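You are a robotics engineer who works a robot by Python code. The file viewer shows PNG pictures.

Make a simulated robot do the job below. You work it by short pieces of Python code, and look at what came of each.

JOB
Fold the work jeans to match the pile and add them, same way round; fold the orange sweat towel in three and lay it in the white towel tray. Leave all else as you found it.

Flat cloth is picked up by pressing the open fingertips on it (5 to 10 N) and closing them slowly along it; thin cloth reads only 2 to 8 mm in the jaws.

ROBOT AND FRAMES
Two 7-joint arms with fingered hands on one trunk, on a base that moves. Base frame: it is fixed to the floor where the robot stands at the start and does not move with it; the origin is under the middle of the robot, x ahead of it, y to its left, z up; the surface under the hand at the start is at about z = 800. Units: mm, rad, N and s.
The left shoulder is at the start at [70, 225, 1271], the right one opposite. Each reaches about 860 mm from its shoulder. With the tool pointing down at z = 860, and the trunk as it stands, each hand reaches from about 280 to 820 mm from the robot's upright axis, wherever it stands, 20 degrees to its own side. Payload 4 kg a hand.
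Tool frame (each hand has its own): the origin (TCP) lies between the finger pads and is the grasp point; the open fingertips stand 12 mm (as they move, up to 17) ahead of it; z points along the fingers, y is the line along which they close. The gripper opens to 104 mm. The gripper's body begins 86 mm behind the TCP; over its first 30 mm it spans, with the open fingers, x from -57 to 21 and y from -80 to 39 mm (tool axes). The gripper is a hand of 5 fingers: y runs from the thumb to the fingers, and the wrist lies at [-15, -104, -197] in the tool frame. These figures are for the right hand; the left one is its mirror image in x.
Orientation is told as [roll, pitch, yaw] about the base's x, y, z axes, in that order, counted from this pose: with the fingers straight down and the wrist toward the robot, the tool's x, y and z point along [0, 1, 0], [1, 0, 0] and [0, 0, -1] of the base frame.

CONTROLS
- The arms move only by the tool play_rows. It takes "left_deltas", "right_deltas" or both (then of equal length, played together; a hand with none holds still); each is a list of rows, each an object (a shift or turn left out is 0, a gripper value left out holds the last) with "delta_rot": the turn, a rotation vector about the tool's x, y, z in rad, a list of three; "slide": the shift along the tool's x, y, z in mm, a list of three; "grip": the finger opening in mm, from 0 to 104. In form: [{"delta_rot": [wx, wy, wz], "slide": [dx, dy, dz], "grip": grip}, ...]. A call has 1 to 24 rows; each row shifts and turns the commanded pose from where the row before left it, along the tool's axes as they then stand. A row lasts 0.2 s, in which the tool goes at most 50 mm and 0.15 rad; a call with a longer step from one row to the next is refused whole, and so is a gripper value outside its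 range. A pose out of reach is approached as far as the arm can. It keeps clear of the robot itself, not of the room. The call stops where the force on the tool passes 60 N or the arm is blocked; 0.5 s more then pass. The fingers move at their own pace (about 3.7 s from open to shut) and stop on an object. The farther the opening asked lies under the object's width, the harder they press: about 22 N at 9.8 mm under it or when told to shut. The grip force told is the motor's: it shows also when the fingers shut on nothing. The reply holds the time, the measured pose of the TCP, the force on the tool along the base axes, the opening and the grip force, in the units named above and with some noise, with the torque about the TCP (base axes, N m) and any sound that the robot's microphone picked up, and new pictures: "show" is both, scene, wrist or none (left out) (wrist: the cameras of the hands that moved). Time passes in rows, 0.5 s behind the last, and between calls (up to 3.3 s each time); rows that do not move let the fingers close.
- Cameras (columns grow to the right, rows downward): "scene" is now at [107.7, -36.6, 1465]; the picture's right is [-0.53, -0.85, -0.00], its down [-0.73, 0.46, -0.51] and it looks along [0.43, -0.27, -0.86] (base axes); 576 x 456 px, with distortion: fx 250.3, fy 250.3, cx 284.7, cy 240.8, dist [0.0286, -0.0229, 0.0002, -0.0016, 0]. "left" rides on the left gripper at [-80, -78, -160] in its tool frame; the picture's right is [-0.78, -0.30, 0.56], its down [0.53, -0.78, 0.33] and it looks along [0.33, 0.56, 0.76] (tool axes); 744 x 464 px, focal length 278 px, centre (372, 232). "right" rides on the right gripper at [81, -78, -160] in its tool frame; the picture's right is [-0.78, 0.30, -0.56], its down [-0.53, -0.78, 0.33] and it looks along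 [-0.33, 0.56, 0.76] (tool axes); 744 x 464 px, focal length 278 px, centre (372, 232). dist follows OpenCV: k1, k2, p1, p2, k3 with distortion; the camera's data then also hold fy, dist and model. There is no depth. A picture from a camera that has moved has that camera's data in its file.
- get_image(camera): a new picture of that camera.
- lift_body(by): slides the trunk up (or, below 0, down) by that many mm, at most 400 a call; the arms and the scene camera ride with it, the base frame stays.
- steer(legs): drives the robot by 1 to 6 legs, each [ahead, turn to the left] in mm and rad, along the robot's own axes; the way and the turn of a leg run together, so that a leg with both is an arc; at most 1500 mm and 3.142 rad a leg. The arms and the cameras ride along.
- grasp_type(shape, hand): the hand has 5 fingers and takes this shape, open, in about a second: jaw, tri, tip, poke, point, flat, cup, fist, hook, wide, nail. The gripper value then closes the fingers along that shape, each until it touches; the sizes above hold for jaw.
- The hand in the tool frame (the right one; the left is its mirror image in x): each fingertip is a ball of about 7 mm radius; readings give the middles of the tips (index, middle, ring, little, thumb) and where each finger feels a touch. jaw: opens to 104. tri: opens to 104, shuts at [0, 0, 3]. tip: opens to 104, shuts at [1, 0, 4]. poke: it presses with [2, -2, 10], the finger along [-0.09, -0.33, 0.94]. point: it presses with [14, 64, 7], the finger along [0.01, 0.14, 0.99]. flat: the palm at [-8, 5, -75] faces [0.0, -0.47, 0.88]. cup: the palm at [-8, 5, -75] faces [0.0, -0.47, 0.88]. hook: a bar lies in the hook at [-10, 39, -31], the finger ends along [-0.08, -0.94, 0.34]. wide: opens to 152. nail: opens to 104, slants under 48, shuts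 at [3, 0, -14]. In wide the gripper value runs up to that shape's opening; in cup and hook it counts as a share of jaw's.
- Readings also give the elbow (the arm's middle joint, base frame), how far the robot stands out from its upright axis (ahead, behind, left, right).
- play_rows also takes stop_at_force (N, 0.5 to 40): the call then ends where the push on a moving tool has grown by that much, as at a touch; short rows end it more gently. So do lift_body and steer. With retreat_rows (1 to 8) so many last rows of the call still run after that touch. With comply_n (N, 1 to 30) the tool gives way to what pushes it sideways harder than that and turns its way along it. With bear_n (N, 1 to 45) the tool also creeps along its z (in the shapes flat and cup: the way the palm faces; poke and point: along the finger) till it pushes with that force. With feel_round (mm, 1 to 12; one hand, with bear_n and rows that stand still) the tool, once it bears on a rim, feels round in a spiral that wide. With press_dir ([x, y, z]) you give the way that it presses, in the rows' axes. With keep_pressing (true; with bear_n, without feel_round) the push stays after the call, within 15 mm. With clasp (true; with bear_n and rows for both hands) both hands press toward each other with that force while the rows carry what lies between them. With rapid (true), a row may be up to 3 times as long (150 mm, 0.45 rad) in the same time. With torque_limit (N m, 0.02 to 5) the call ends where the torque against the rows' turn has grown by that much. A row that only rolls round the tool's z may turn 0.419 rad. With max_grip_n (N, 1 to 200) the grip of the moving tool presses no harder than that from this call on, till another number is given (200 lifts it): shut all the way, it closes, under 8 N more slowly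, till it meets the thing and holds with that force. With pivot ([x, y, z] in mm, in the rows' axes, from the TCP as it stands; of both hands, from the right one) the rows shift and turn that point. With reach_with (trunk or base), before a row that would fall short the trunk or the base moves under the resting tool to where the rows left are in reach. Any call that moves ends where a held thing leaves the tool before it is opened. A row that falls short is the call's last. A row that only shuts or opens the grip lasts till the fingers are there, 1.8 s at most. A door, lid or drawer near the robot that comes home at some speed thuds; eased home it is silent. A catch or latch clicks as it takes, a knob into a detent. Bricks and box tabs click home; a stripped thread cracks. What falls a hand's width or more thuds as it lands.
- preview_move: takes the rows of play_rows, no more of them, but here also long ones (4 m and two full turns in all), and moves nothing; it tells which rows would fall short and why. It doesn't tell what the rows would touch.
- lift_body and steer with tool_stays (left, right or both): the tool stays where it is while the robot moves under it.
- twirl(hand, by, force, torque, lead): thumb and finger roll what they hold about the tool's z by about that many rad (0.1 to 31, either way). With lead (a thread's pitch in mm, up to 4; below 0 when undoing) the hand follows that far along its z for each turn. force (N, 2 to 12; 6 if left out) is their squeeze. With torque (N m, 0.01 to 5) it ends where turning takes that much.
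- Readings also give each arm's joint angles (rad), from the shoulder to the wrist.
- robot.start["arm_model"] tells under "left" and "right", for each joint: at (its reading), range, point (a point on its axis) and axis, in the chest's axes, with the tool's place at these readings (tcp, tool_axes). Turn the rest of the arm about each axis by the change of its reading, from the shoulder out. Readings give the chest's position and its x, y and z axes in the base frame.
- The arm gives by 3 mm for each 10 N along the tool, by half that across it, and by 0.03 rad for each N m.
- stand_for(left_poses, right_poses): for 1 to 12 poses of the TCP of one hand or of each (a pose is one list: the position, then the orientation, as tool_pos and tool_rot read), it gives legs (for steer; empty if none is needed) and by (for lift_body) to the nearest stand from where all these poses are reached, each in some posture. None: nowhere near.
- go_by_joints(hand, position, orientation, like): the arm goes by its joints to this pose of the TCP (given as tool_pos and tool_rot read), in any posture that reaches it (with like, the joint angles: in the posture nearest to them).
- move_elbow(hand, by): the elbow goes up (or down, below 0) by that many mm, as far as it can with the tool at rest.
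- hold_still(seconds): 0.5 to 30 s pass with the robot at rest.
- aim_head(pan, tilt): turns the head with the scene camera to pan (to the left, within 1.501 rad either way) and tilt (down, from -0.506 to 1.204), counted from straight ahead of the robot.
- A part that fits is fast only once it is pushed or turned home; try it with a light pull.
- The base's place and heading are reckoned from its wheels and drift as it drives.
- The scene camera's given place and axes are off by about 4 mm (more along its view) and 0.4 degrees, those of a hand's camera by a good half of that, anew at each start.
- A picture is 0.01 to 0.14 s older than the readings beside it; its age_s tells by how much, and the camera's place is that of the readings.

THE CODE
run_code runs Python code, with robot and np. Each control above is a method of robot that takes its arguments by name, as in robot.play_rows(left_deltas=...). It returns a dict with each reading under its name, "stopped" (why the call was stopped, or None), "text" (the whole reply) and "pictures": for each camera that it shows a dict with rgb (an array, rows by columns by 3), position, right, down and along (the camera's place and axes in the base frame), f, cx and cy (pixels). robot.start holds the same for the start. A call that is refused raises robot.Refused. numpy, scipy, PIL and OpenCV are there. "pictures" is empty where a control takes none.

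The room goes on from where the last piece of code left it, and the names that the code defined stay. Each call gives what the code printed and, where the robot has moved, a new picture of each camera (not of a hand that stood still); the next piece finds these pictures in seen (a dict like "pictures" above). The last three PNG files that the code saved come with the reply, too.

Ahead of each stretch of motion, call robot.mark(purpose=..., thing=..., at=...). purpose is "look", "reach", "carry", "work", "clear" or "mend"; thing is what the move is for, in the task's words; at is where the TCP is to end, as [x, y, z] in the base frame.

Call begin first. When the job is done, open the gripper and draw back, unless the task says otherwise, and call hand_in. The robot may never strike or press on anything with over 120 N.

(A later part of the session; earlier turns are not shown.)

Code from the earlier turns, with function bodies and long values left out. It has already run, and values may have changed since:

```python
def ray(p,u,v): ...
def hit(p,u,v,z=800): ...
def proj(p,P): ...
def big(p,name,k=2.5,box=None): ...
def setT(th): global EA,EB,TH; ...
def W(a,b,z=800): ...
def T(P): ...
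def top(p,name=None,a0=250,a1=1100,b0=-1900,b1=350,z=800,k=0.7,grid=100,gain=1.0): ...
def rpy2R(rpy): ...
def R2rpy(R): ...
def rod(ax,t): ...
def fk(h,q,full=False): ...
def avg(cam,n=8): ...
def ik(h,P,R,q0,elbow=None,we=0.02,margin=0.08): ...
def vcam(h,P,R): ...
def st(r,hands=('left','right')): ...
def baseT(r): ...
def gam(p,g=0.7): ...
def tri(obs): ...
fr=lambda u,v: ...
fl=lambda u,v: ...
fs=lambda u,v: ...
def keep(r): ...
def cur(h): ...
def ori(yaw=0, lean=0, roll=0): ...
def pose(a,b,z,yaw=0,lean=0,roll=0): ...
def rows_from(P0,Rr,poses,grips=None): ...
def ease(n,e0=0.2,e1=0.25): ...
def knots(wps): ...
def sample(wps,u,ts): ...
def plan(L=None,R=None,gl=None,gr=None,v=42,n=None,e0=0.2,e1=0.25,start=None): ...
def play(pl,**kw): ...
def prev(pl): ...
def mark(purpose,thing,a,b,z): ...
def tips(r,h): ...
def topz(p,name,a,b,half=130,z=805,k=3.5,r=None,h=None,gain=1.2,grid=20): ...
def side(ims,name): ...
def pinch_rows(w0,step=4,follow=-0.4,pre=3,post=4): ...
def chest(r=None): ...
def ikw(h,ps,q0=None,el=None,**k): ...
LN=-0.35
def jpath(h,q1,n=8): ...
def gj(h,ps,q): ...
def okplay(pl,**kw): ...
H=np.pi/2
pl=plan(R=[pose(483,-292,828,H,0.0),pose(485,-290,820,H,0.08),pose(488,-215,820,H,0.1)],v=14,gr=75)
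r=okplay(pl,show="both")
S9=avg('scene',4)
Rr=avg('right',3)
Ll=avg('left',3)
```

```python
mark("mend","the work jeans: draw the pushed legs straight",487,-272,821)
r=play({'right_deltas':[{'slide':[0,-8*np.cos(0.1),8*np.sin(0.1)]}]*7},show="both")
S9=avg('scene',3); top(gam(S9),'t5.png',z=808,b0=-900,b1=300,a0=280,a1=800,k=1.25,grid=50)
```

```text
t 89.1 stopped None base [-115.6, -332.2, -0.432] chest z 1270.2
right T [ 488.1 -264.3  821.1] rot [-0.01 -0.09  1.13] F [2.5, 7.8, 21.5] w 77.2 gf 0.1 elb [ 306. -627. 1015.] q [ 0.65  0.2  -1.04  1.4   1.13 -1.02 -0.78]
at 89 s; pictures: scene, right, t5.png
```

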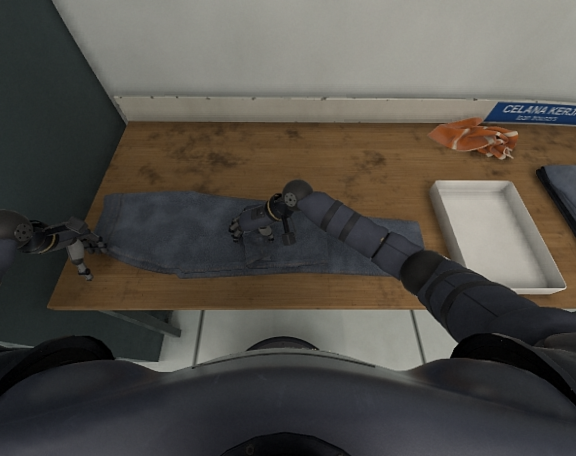

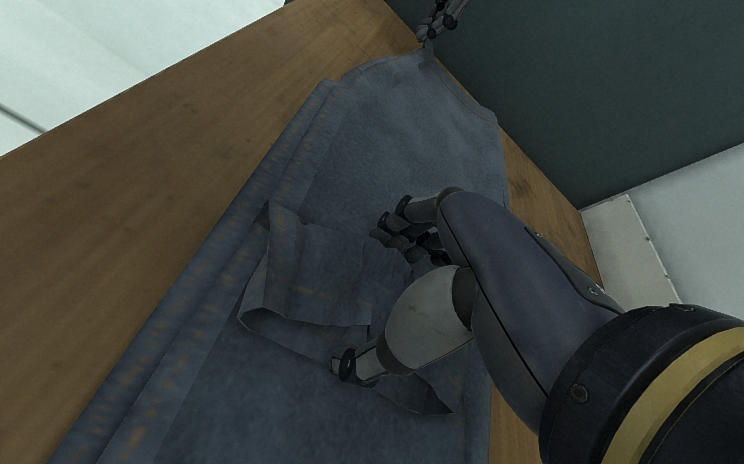

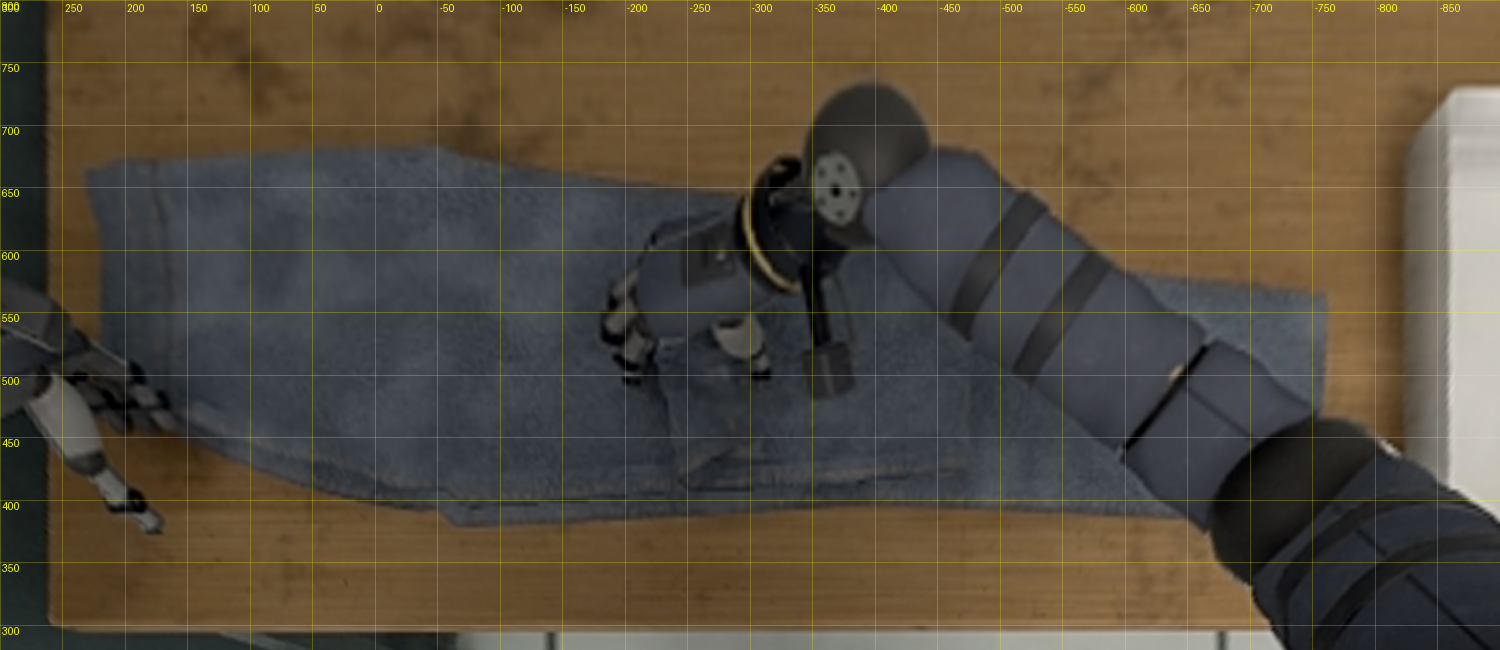

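```python
P,R=cur('right'); up=(R.T@np.array([0,0,1.0]))
r=play({'right_deltas':[{'slide':(up*7).tolist()}]*3})
print(tips(r,'right'))
mark("mend","the work jeans: stroke the top leg's hem flat",488,-170,824)
pl=plan(R=[pose(490,-280,827,H,0.1),pose(490,-272,824,H,0.1),pose(492,-205,824,H,0.1)],v=12)
r=okplay(pl,show="both"); print(tips(r,'right'))
S9=avg('scene',3); top(gam(S9),'t5.png',z=808,b0=-900,b1=300,a0=280,a1=800,k=1.25,grid=50)
```

```text
t 90.5 stopped None base [-115.6, -332.2, -0.432] chest z 1270.0
right T [ 488.1 -270.8  829.6] rot [ 0.   -0.1   1.13] F [0.4, -0.5, 0.3] w 75.2 gf 0.1 elb [ 305. -634. 1017.] q [ 0.65  0.22 -1.03  1.43  1.14 -1.04 -0.77]
[[ 482.34 -226.53  829.14]
 [ 498.84 -226.66  829.84]
 [ 516.54 -225.87  834.54]
 [ 531.24 -227.    847.7 ]
 [ 487.39 -319.49  823.  ]]
t 93.3 stopped None base [-115.6, -332.2, -0.432] chest z 1270.1
right T [ 491.9 -204.9  824.6] rot [-0.   -0.1   1.15] F [-0.6, -2.7, 2.0] w 75.6 gf 0.1 elb [ 319. -575. 1021.] q [ 0.69  0.04 -1.06  1.25  1.1  -1.   -0.77]
[[ 485.67 -160.71  824.44]
 [ 502.17 -160.67  825.17]
 [ 519.85 -159.73  829.91]
 [ 534.53 -160.78  843.09]
 [ 492.5  -249.08  817.12]]
at 94 s; pictures: scene, right, t5.png
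```

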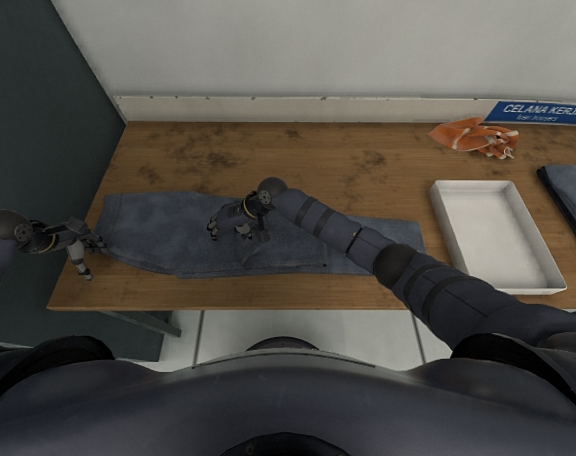

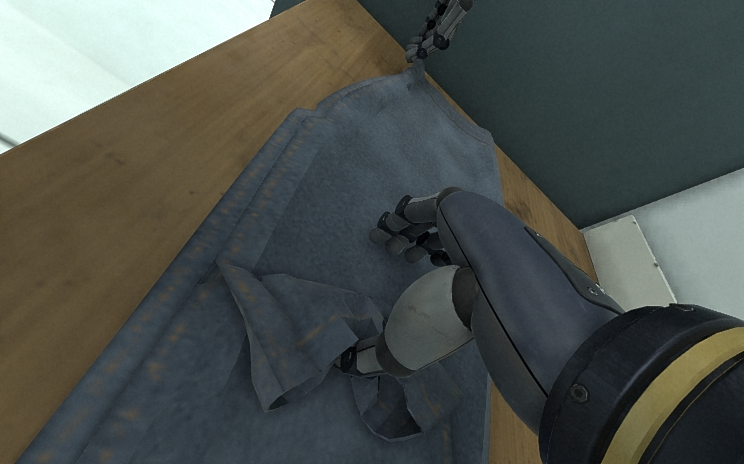

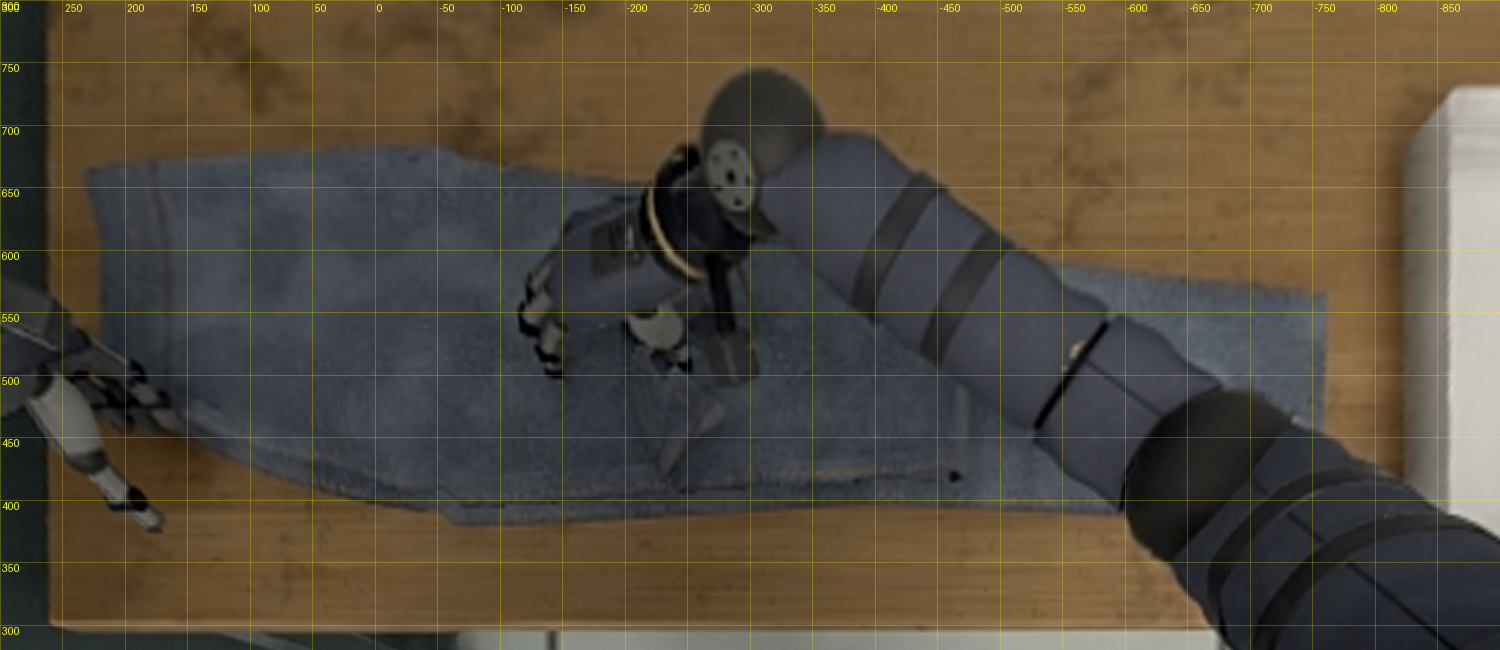

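```python
pl=plan(R=[pose(493,-125,825.5,H,0.1)],v=14)
r=okplay(pl,show="both"); print(tips(r,'right'))
S9=avg('scene',3); top(gam(S9),'t5.png',z=808,b0=-900,b1=300,a0=280,a1=800,k=1.25,grid=50)
```

```text
t 95.5 stopped None base [-115.6, -332.2, -0.432] chest z 1271.0
right T [ 492.9 -125.2  824.7] rot [ 0.   -0.1   1.14] F [-1.8, -2.0, 1.9] w 72.3 gf 0.0 elb [ 347. -510. 1061.] q [ 0.84 -0.15 -1.28  0.98  1.23 -0.83 -0.71]
[[ 487.11  -80.96  824.34]
 [ 503.61  -81.06  825.  ]
 [ 521.32  -80.24  829.67]
 [ 536.04  -81.36  842.8 ]
 [ 491.75 -169.72  817.41]]
at 96 s; pictures: scene, right, t5.png
```

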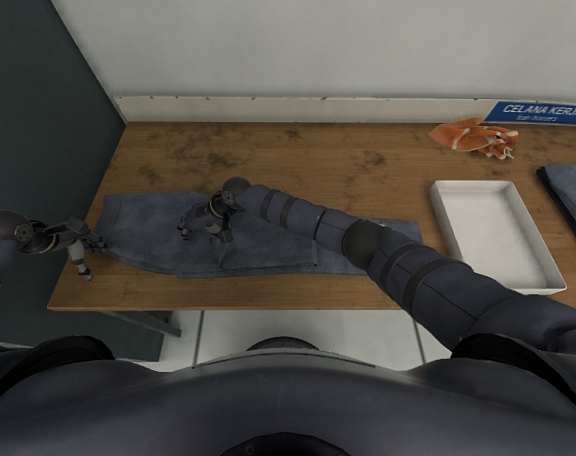

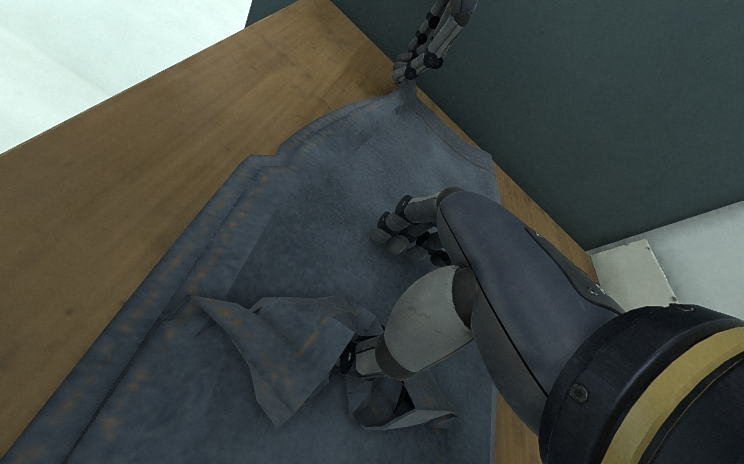

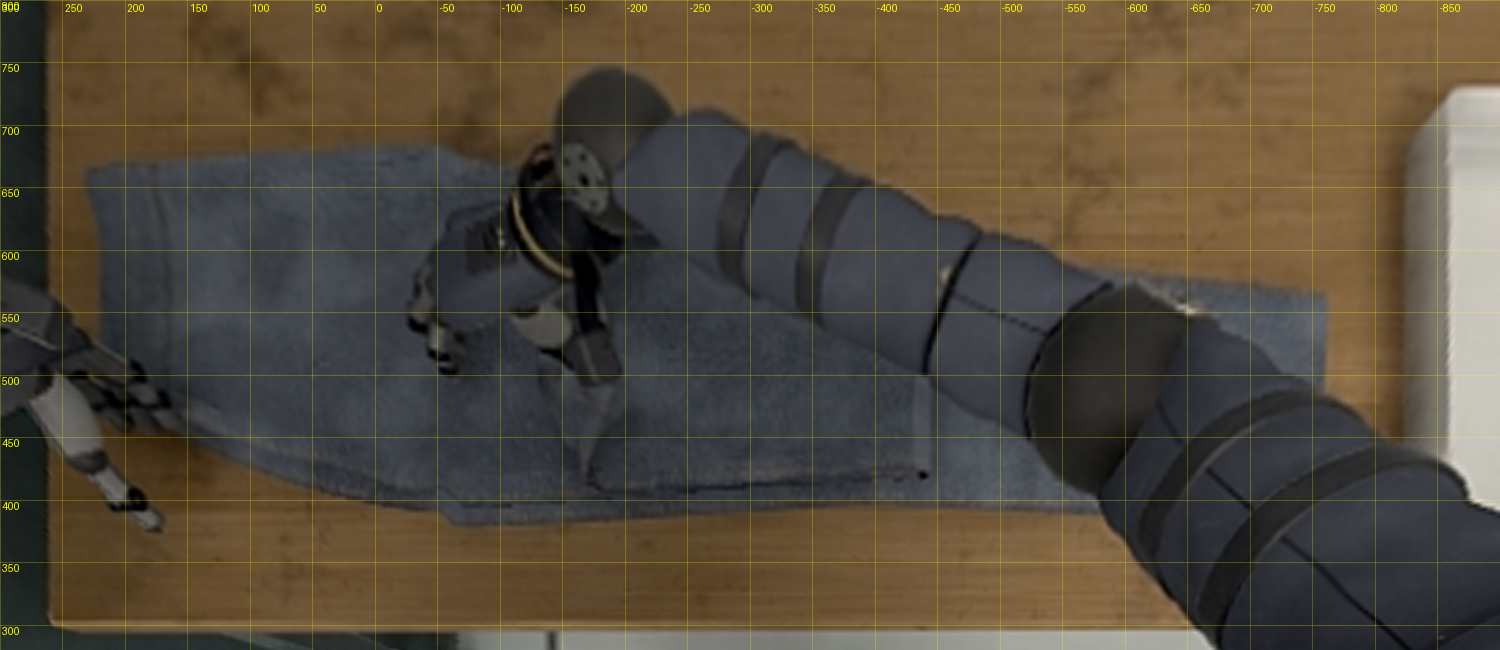

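```python
mark("mend","the work jeans: free the thumb from the hem",495,-100,890)
pl=plan(R=[pose(493,-120,840,H,0.1),pose(493,-105,870,H,0.05),pose(490,-150,915,H,0.0)],v=20)
r=okplay(pl,show="both"); print(tips(r,'right'))
S9=avg('scene',3); top(gam(S9),'t5.png',z=808,b0=-900,b1=300,a0=280,a1=800,k=1.25,grid=50)
Rr=avg('right',3); big(gam(Rr),'r.png',3,(80,100,560,464))
```

```text
t 97.8 stopped None base [-115.6, -332.2, -0.432] chest z 1270.2
right T [ 490.2 -150.1  915.5] rot [-0.   -0.    1.14] F [0.0, 0.2, 1.0] w 72.9 gf 0.1 elb [ 399. -547. 1131.] q [ 1.13 -0.03 -1.48  1.26  1.33 -0.92 -0.36]
[[ 484.31 -106.05  910.87]
 [ 500.81 -106.05  911.62]
 [ 518.49 -104.76  916.28]
 [ 533.15 -104.58  929.52]
 [ 490.32 -195.16  912.61]]
at 98 s; pictures: scene, right, t5.png, r.png
```

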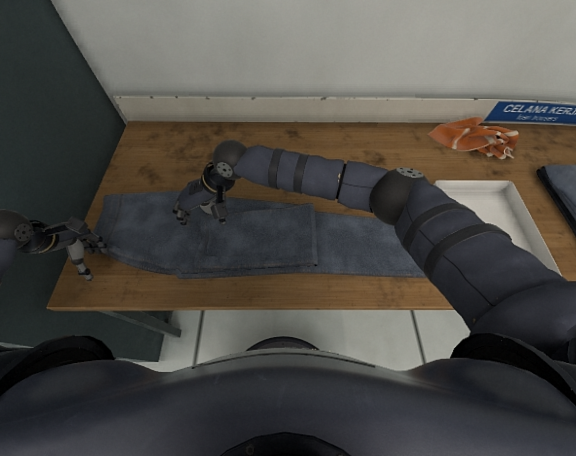

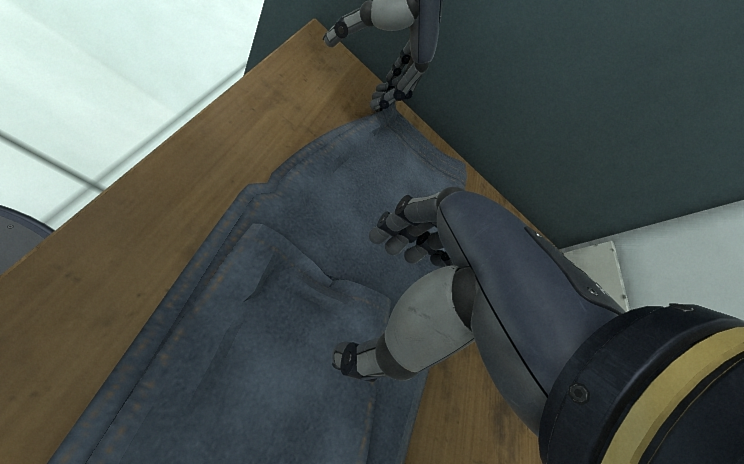

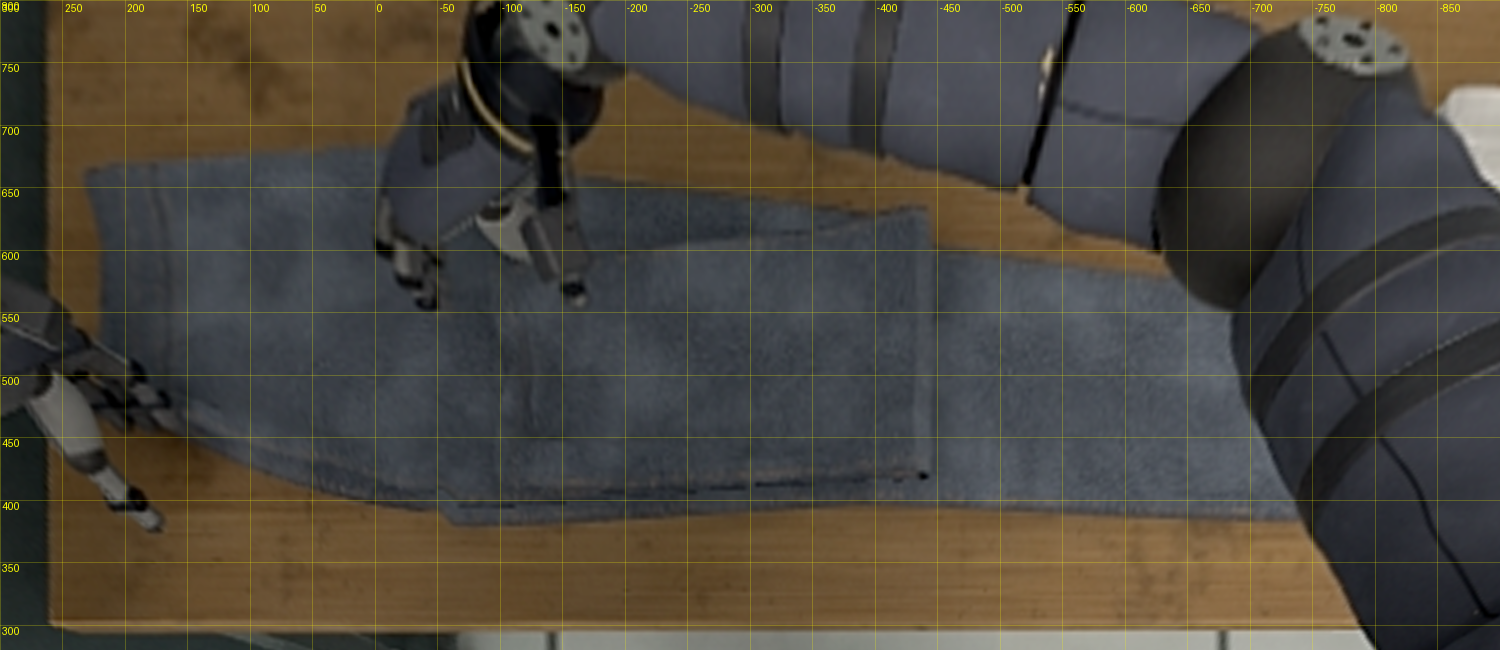

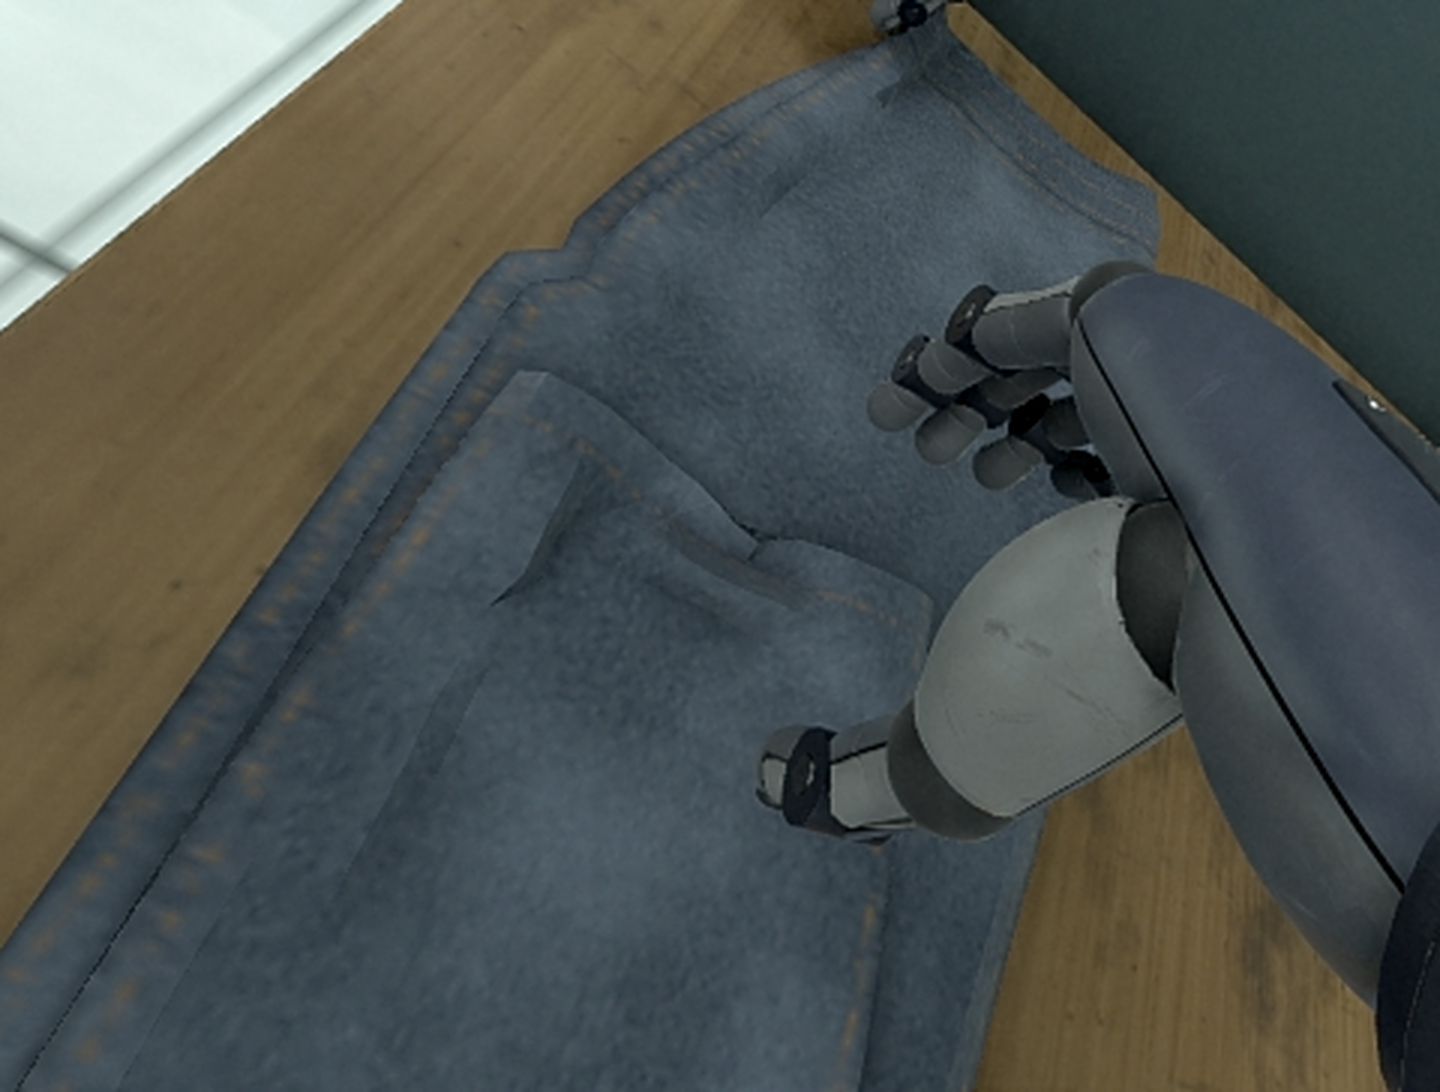

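```python
mark("mend","the work jeans: slide the top leg's fold back to its line",495,-490,832)
# fingertips at lean -0.35, opening 73: about 40 mm ahead of and 26 mm (with the ball) under the TCP
pl=plan(R=[pose(493,-300,890,H,-0.25),pose(495,-395,850,H,LN),pose(495,-400,833,H,LN)],v=30,e1=0.5)
r=okplay(pl); r=play({'right_deltas':[{}]*2}); print(tips(r,'right'),r['right_mean force'])
```

```text
t 100.8 stopped None base [-115.6, -332.2, -0.432] chest z 1270.7
right T [ 494.1 -398.5  834.1] rot [0.   0.35 1.14] F [-0.5, 0.3, 4.7] w 72.6 gf 0.1 elb [ 378. -700. 1135.] q [ 1.12  0.44 -1.62  1.55  1.28 -1.06 -0.44]
t 101.6 stopped None base [-115.6, -332.2, -0.432] chest z 1270.6
right T [ 493.9 -398.6  834. ] rot [-0.    0.34  1.14] F [-0.9, 0.2, 4.2] w 72.6 gf 0.0 elb [ 377. -701. 1135.] q [ 1.11  0.44 -1.62  1.56  1.28 -1.06 -0.44]
[[ 488.13 -358.75  814.8 ]
 [ 504.63 -358.53  815.5 ]
 [ 522.33 -355.78  819.43]
 [ 537.01 -351.19  831.82]
 [ 493.98 -442.06  846.49]] [-0.72, 0.42, 4.21]
at 102 s; pictures: scene, right
```

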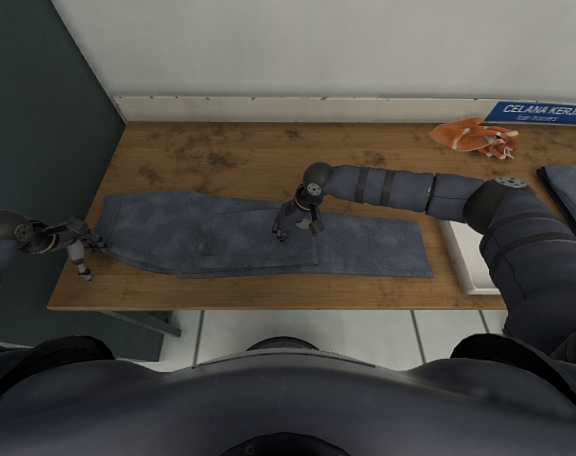

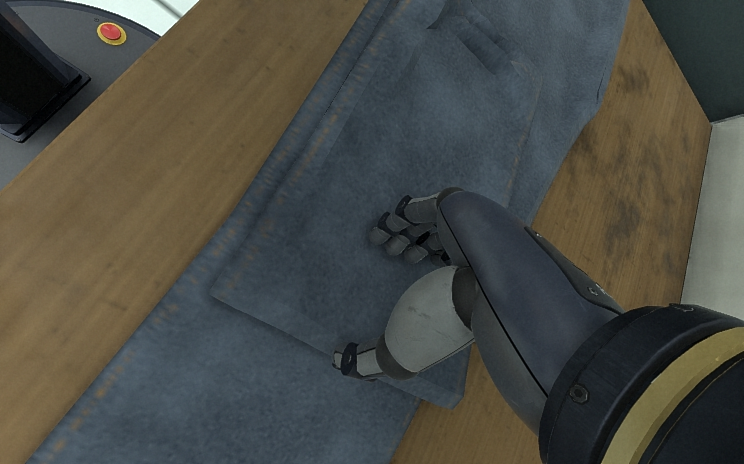

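```python
def shift(h,da,db,dz,n):
    P,R=cur(h); d=R.T@(da*EA+db*EB+np.array([0,0,dz])); return [{'slide':(d/n).round(3).tolist()} for _ in range(n)]
r=play({'right_deltas':shift('right',0,-44,0.8,5)},show="both")
S9=avg('scene',3); top(gam(S9),'t5.png',z=808,b0=-900,b1=300,a0=280,a1=800,k=1.25,grid=50)
```

```text
t 103.1 stopped None base [-115.6, -332.2, -0.432] chest z 1270.6
right T [ 493.9 -442.2  834.6] rot [-0.    0.34  1.14] F [-0.3, 0.7, 5.5] w 74.2 gf 0.0 elb [ 362. -735. 1140.] q [ 1.11  0.56 -1.6   1.61  1.31 -1.05 -0.51]
at 103 s; pictures: scene, right, t5.png
```

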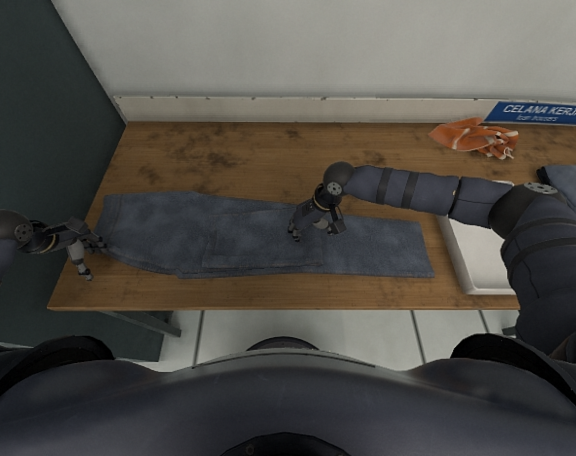

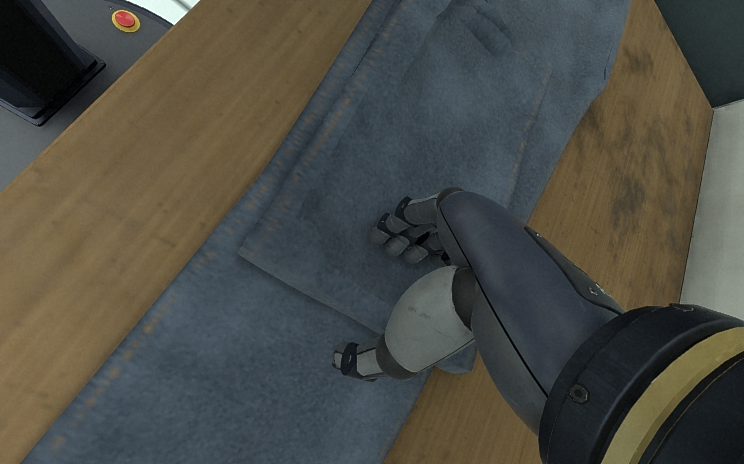

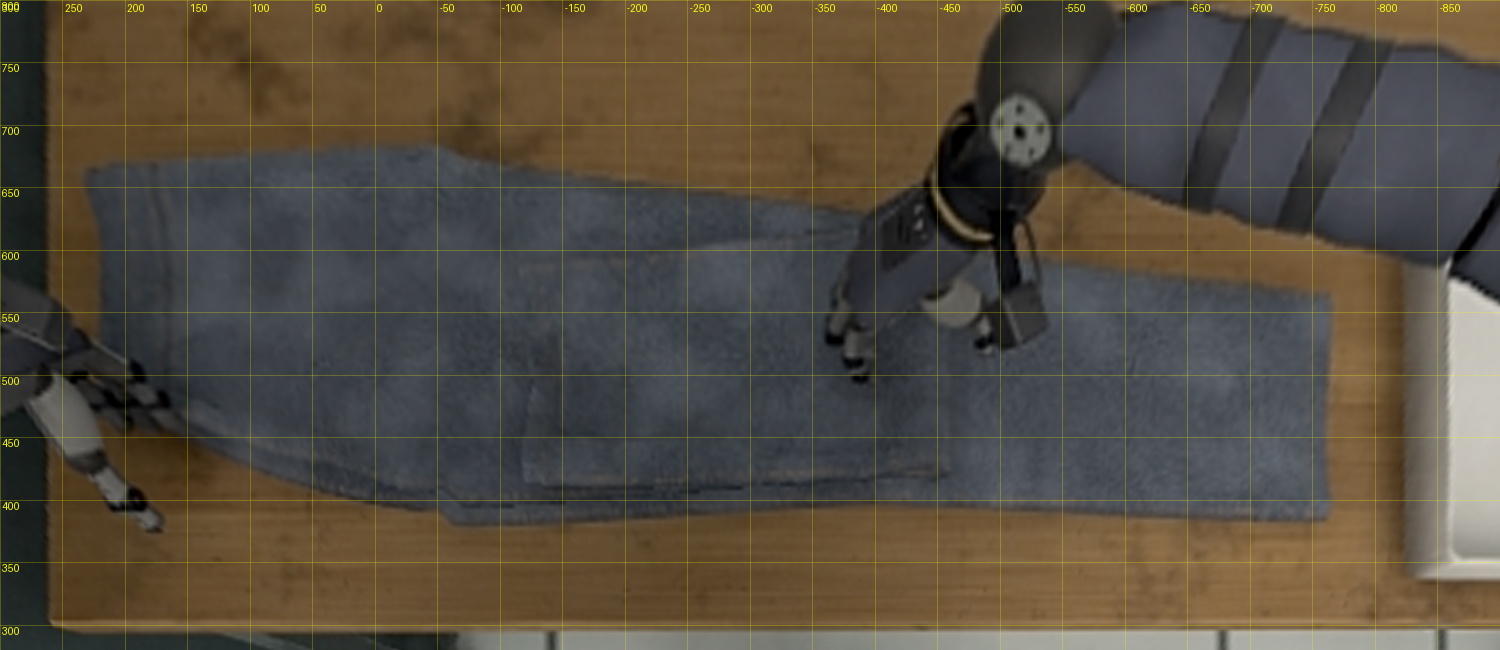

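```python
r=play({'right_deltas':shift('right',0,-56,0.5,6)},show="both")
S9=avg('scene',3); top(gam(S9),'t5.png',z=808,b0=-900,b1=300,a0=280,a1=800,k=1.25,grid=50)
topz(r['pictures']['right'],'z.png',500,-420,half=200,z=809,r=r,h='right',k=2.4);
```

```text
t 104.8 stopped None base [-115.6, -332.2, -0.432] chest z 1270.9
right T [ 493.8 -498.6  835. ] rot [-0.    0.34  1.14] F [0.7, 1.8, 1.6] w 73.3 gf 0.2 elb [ 340. -774. 1152.] q [ 1.11  0.69 -1.61  1.66  1.36 -1.02 -0.62]
at 105 s; pictures: scene, right, t5.png, z.png
```

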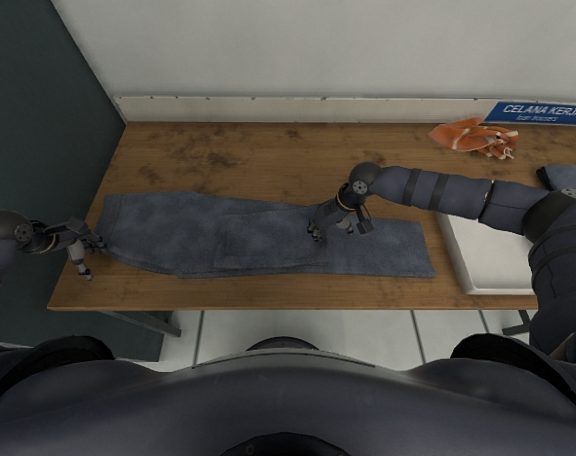

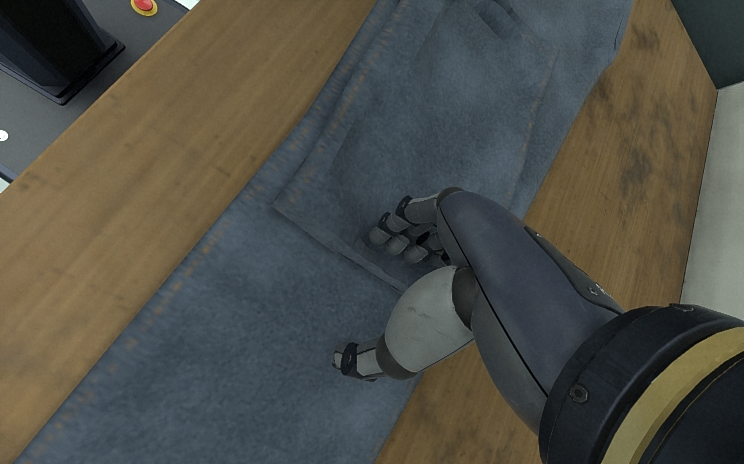

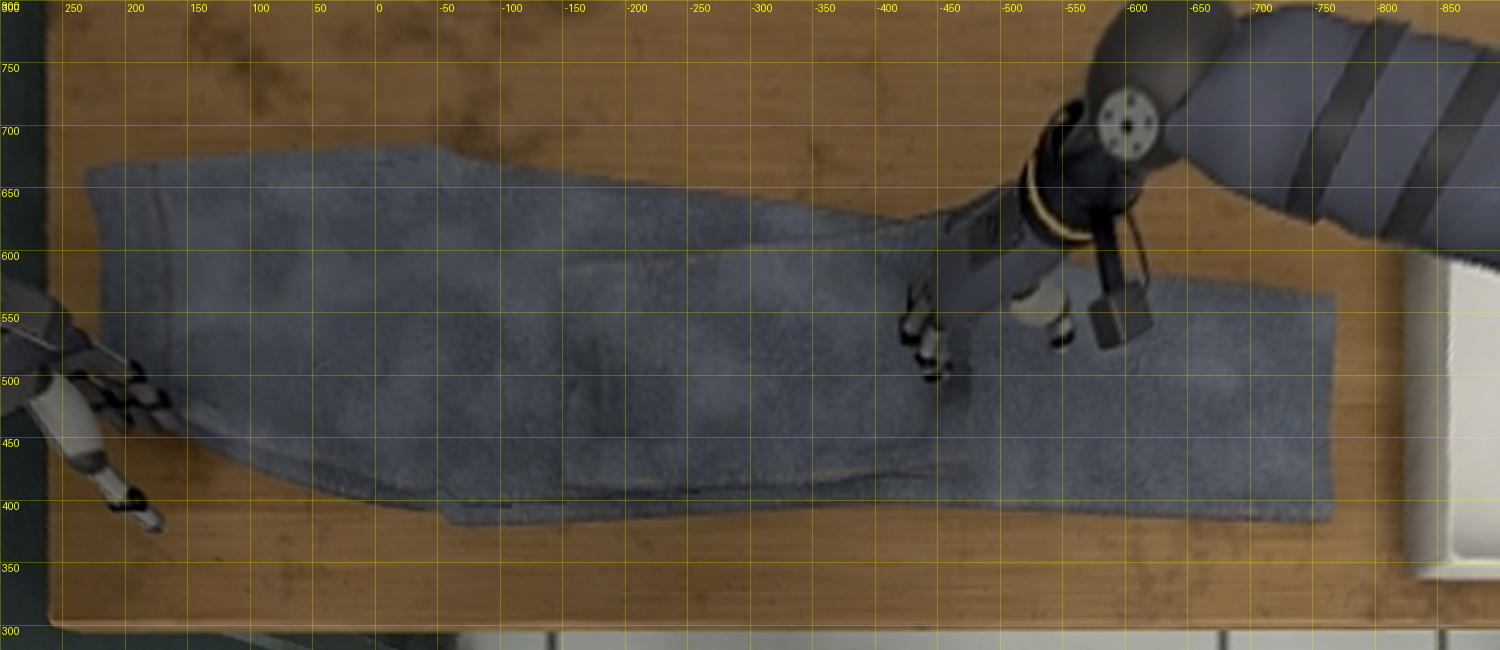

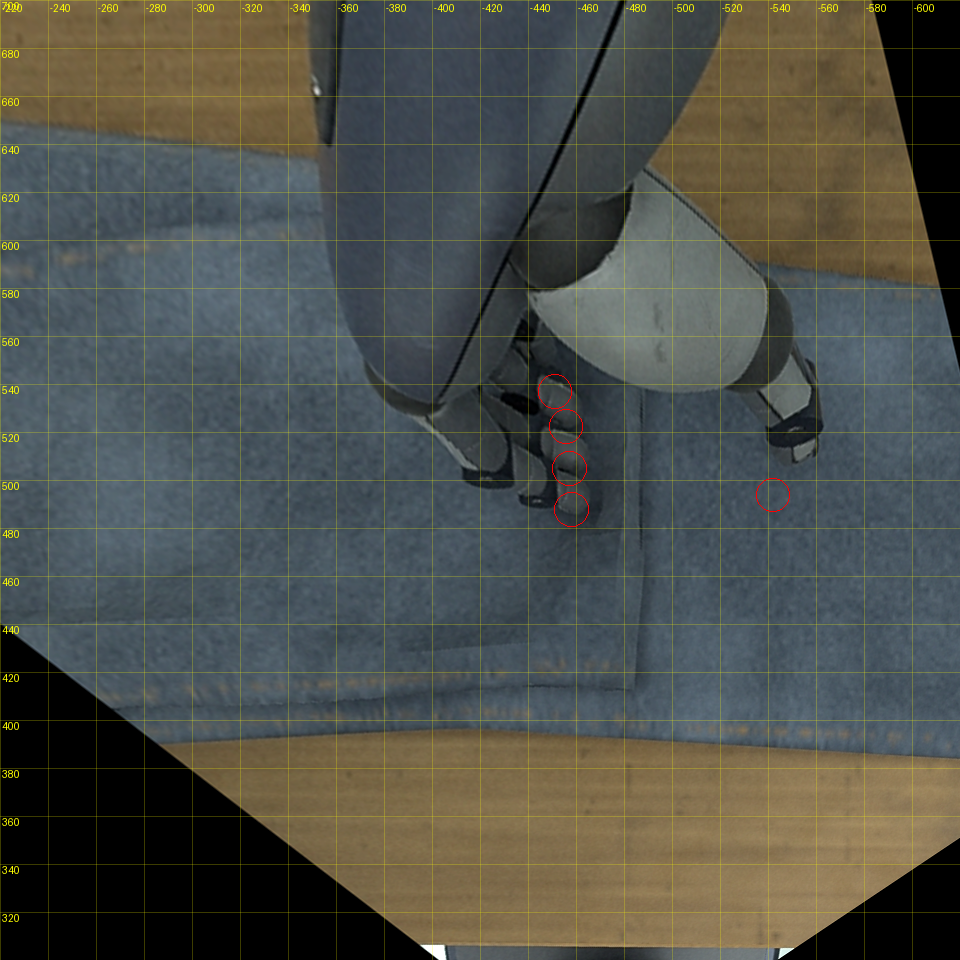

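```python
r=play({'right_deltas':shift('right',0,-18,-0.8,2)+shift('right',0,-6,22,2)})
mark("reach","the work jeans: lower leg's hem",470,-748,814)
pl=plan(R=[pose(485,-640,885,H,-0.15),pose(470,-745,842,H,0)],gr=40,v=32,e0=0.1,e1=0.4)
r=okplay(pl,show="both")
topz(r['pictures']['right'],'z.png',480,-700,half=150,z=802,r=r,h='right',k=3);
```

```text
t 106.0 stopped None base [-115.6, -332.2, -0.432] chest z 1270.9
right T [ 493.5 -522.9  855.8] rot [0.   0.35 1.14] F [-1.5, -0.3, 0.9] w 72.6 gf 0.0 elb [ 330. -793. 1165.] q [ 1.14  0.77 -1.58  1.71  1.39 -1.06 -0.65]
t 108.5 stopped None base [-115.6, -332.2, -0.432] chest z 1270.6
right T [ 470.9 -745.4  842.8] rot [0.   0.   1.14] F [0.4, 0.0, 1.4] w 38.9 gf 0.1 elb [ 213. -878. 1185.] q [ 0.89  1.19 -1.36  1.35  2.14 -1.1  -1.74]
at 108 s; pictures: scene, right, z.png
```

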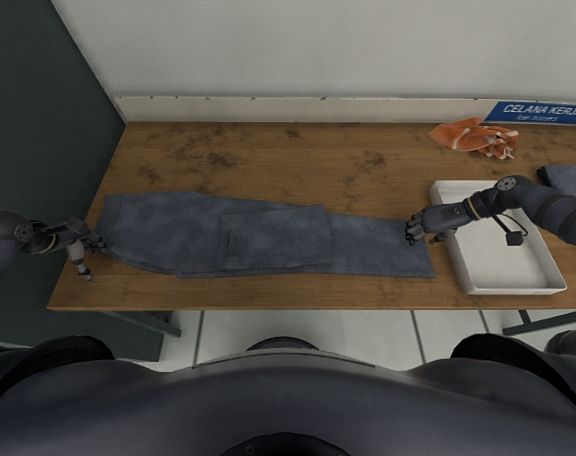

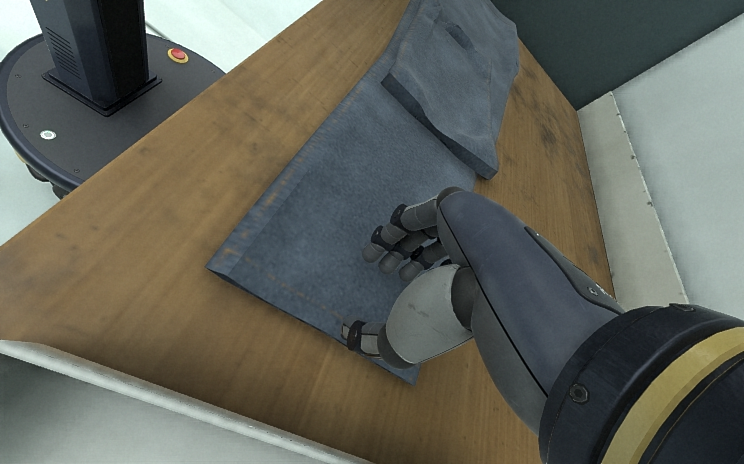

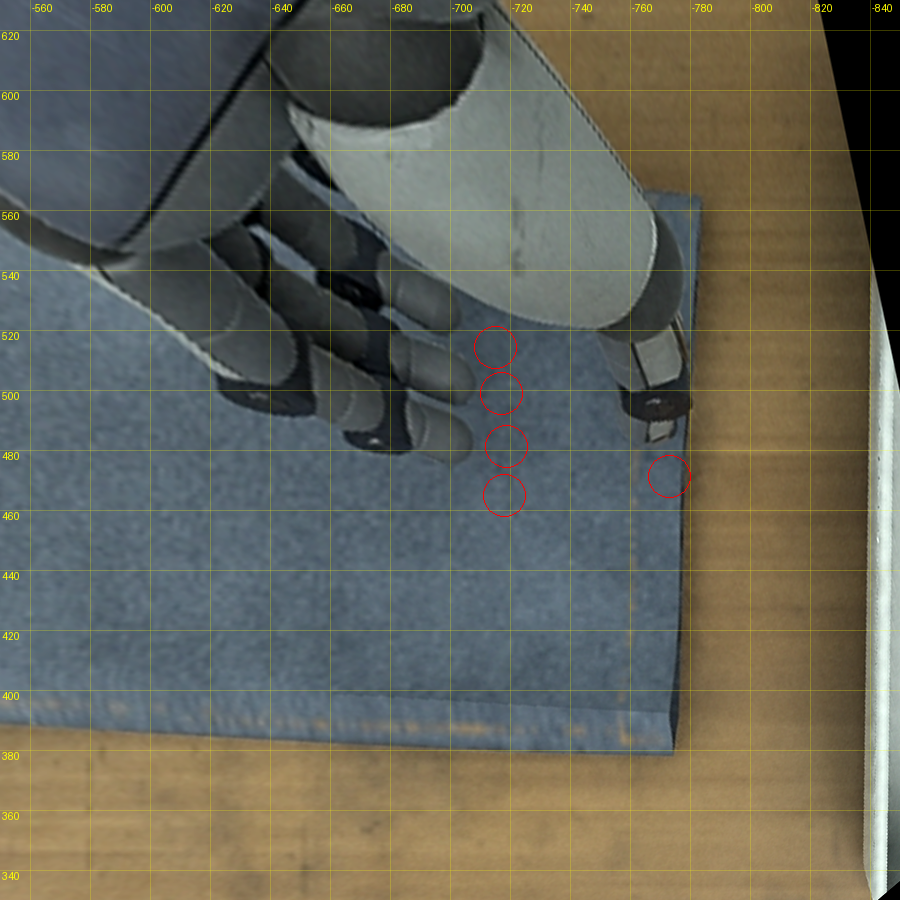

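```python
r=okplay(plan(R=[pose(470,-746,818,H)],v=12))
mark("work","the work jeans: pinch the lower hem and draw the leg straight",478,-780,825)
r=play({'right_deltas':pinch_rows(40,follow=0.5,pre=6,post=3)},bear_n=7)
r=play({'right_deltas':shift('right',1,-6,14,2)+shift('right',7,-44,2,5)},show="both")
S9=avg('scene',3); top(gam(S9),'t5.png',z=808,b0=-900,b1=300,a0=280,a1=800,k=1.25,grid=50)
```

```text
t 109.4 stopped None base [-115.6, -332.2, -0.432] chest z 1270.1
right T [ 469.1 -746.   817.5] rot [0.   0.01 1.14] F [0.5, 0.3, 0.9] w 38.9 gf 0.0 elb [ 219. -872. 1176.] q [ 0.87  1.16 -1.41  1.3   2.17 -1.06 -1.8 ]
t 113.3 stopped None base [-115.6, -332.2, -0.432] chest z 1270.1
right T [ 468.9 -729.7  813.9] rot [0.   0.   1.14] F [-2.1, -0.4, 8.5] w 9.6 gf 21.7 elb [ 222. -870. 1172.] q [ 0.86  1.14 -1.41  1.33  2.15 -1.03 -1.76]
t 115.2 stopped None base [-115.6, -332.2, -0.432] chest z 1270.1
right T [ 477.8 -778.1  827.6] rot [ 0.   -0.    1.14] F [1.3, 1.3, -1.1] w 5.3 gf 21.5 elb [ 222. -871. 1175.] q [ 0.87  1.15 -1.35  1.18  2.19 -1.16 -1.87]
at 115 s; pictures: scene, right, t5.png
```

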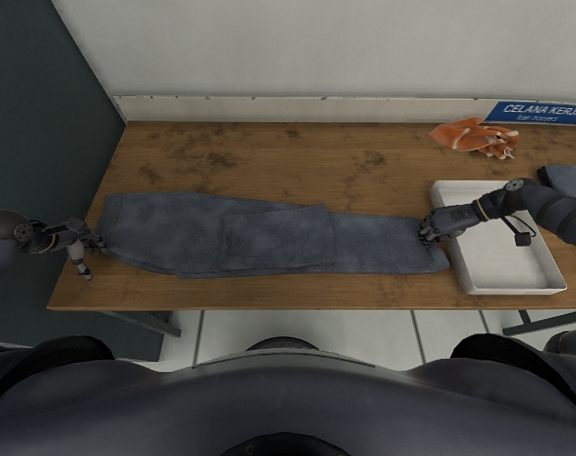

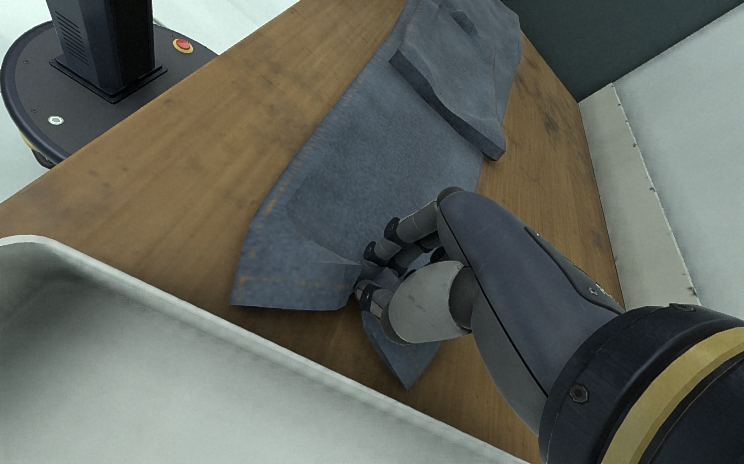

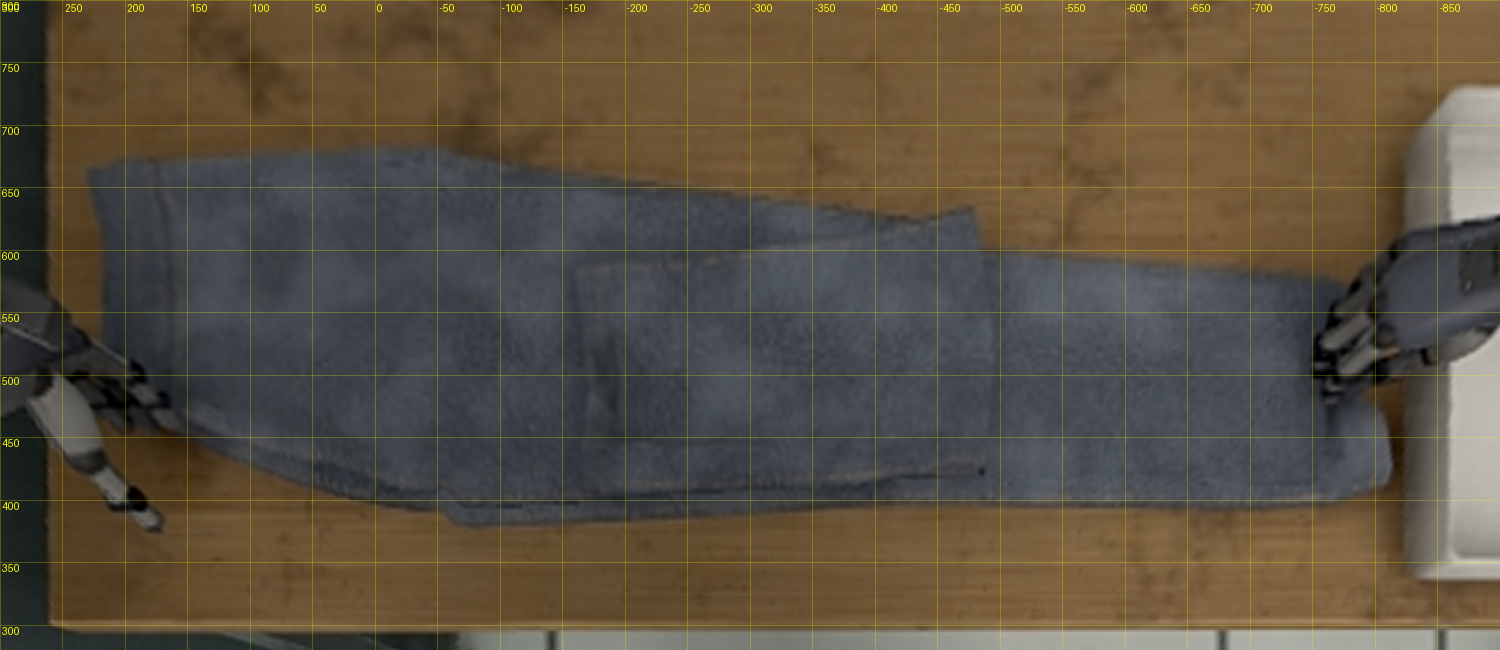

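```python
mark("work","the work jeans: fold the lower leg's hem third in",482,-255,832)
pl=plan(R=[pose(479,-738,912,H),pose(480,-640,1000,H,-0.1),pose(481,-500,1030,H,-0.2),pose(482,-370,985,H,-0.3),pose(482,-282,892,H,-0.35),pose(482,-256,838,H,-0.3)],v=40)
r=okplay(pl,show="both")
S9=avg('scene',3); top(gam(S9),'t5.png',z=810,b0=-900,b1=300,a0=280,a1=800,k=1.25,grid=50)
```

```text
t 120.3 stopped None base [-115.6, -332.2, -0.432] chest z 1270.6
right T [ 483.4 -257.5  836.4] rot [0.   0.3  1.13] F [-2.4, -1.1, 0.8] w 4.3 gf 22.1 elb [ 400. -584. 1128.] q [ 1.13  0.08 -1.65  1.32  1.27 -1.03 -0.31]
at 121 s; pictures: scene, right, t5.png
```

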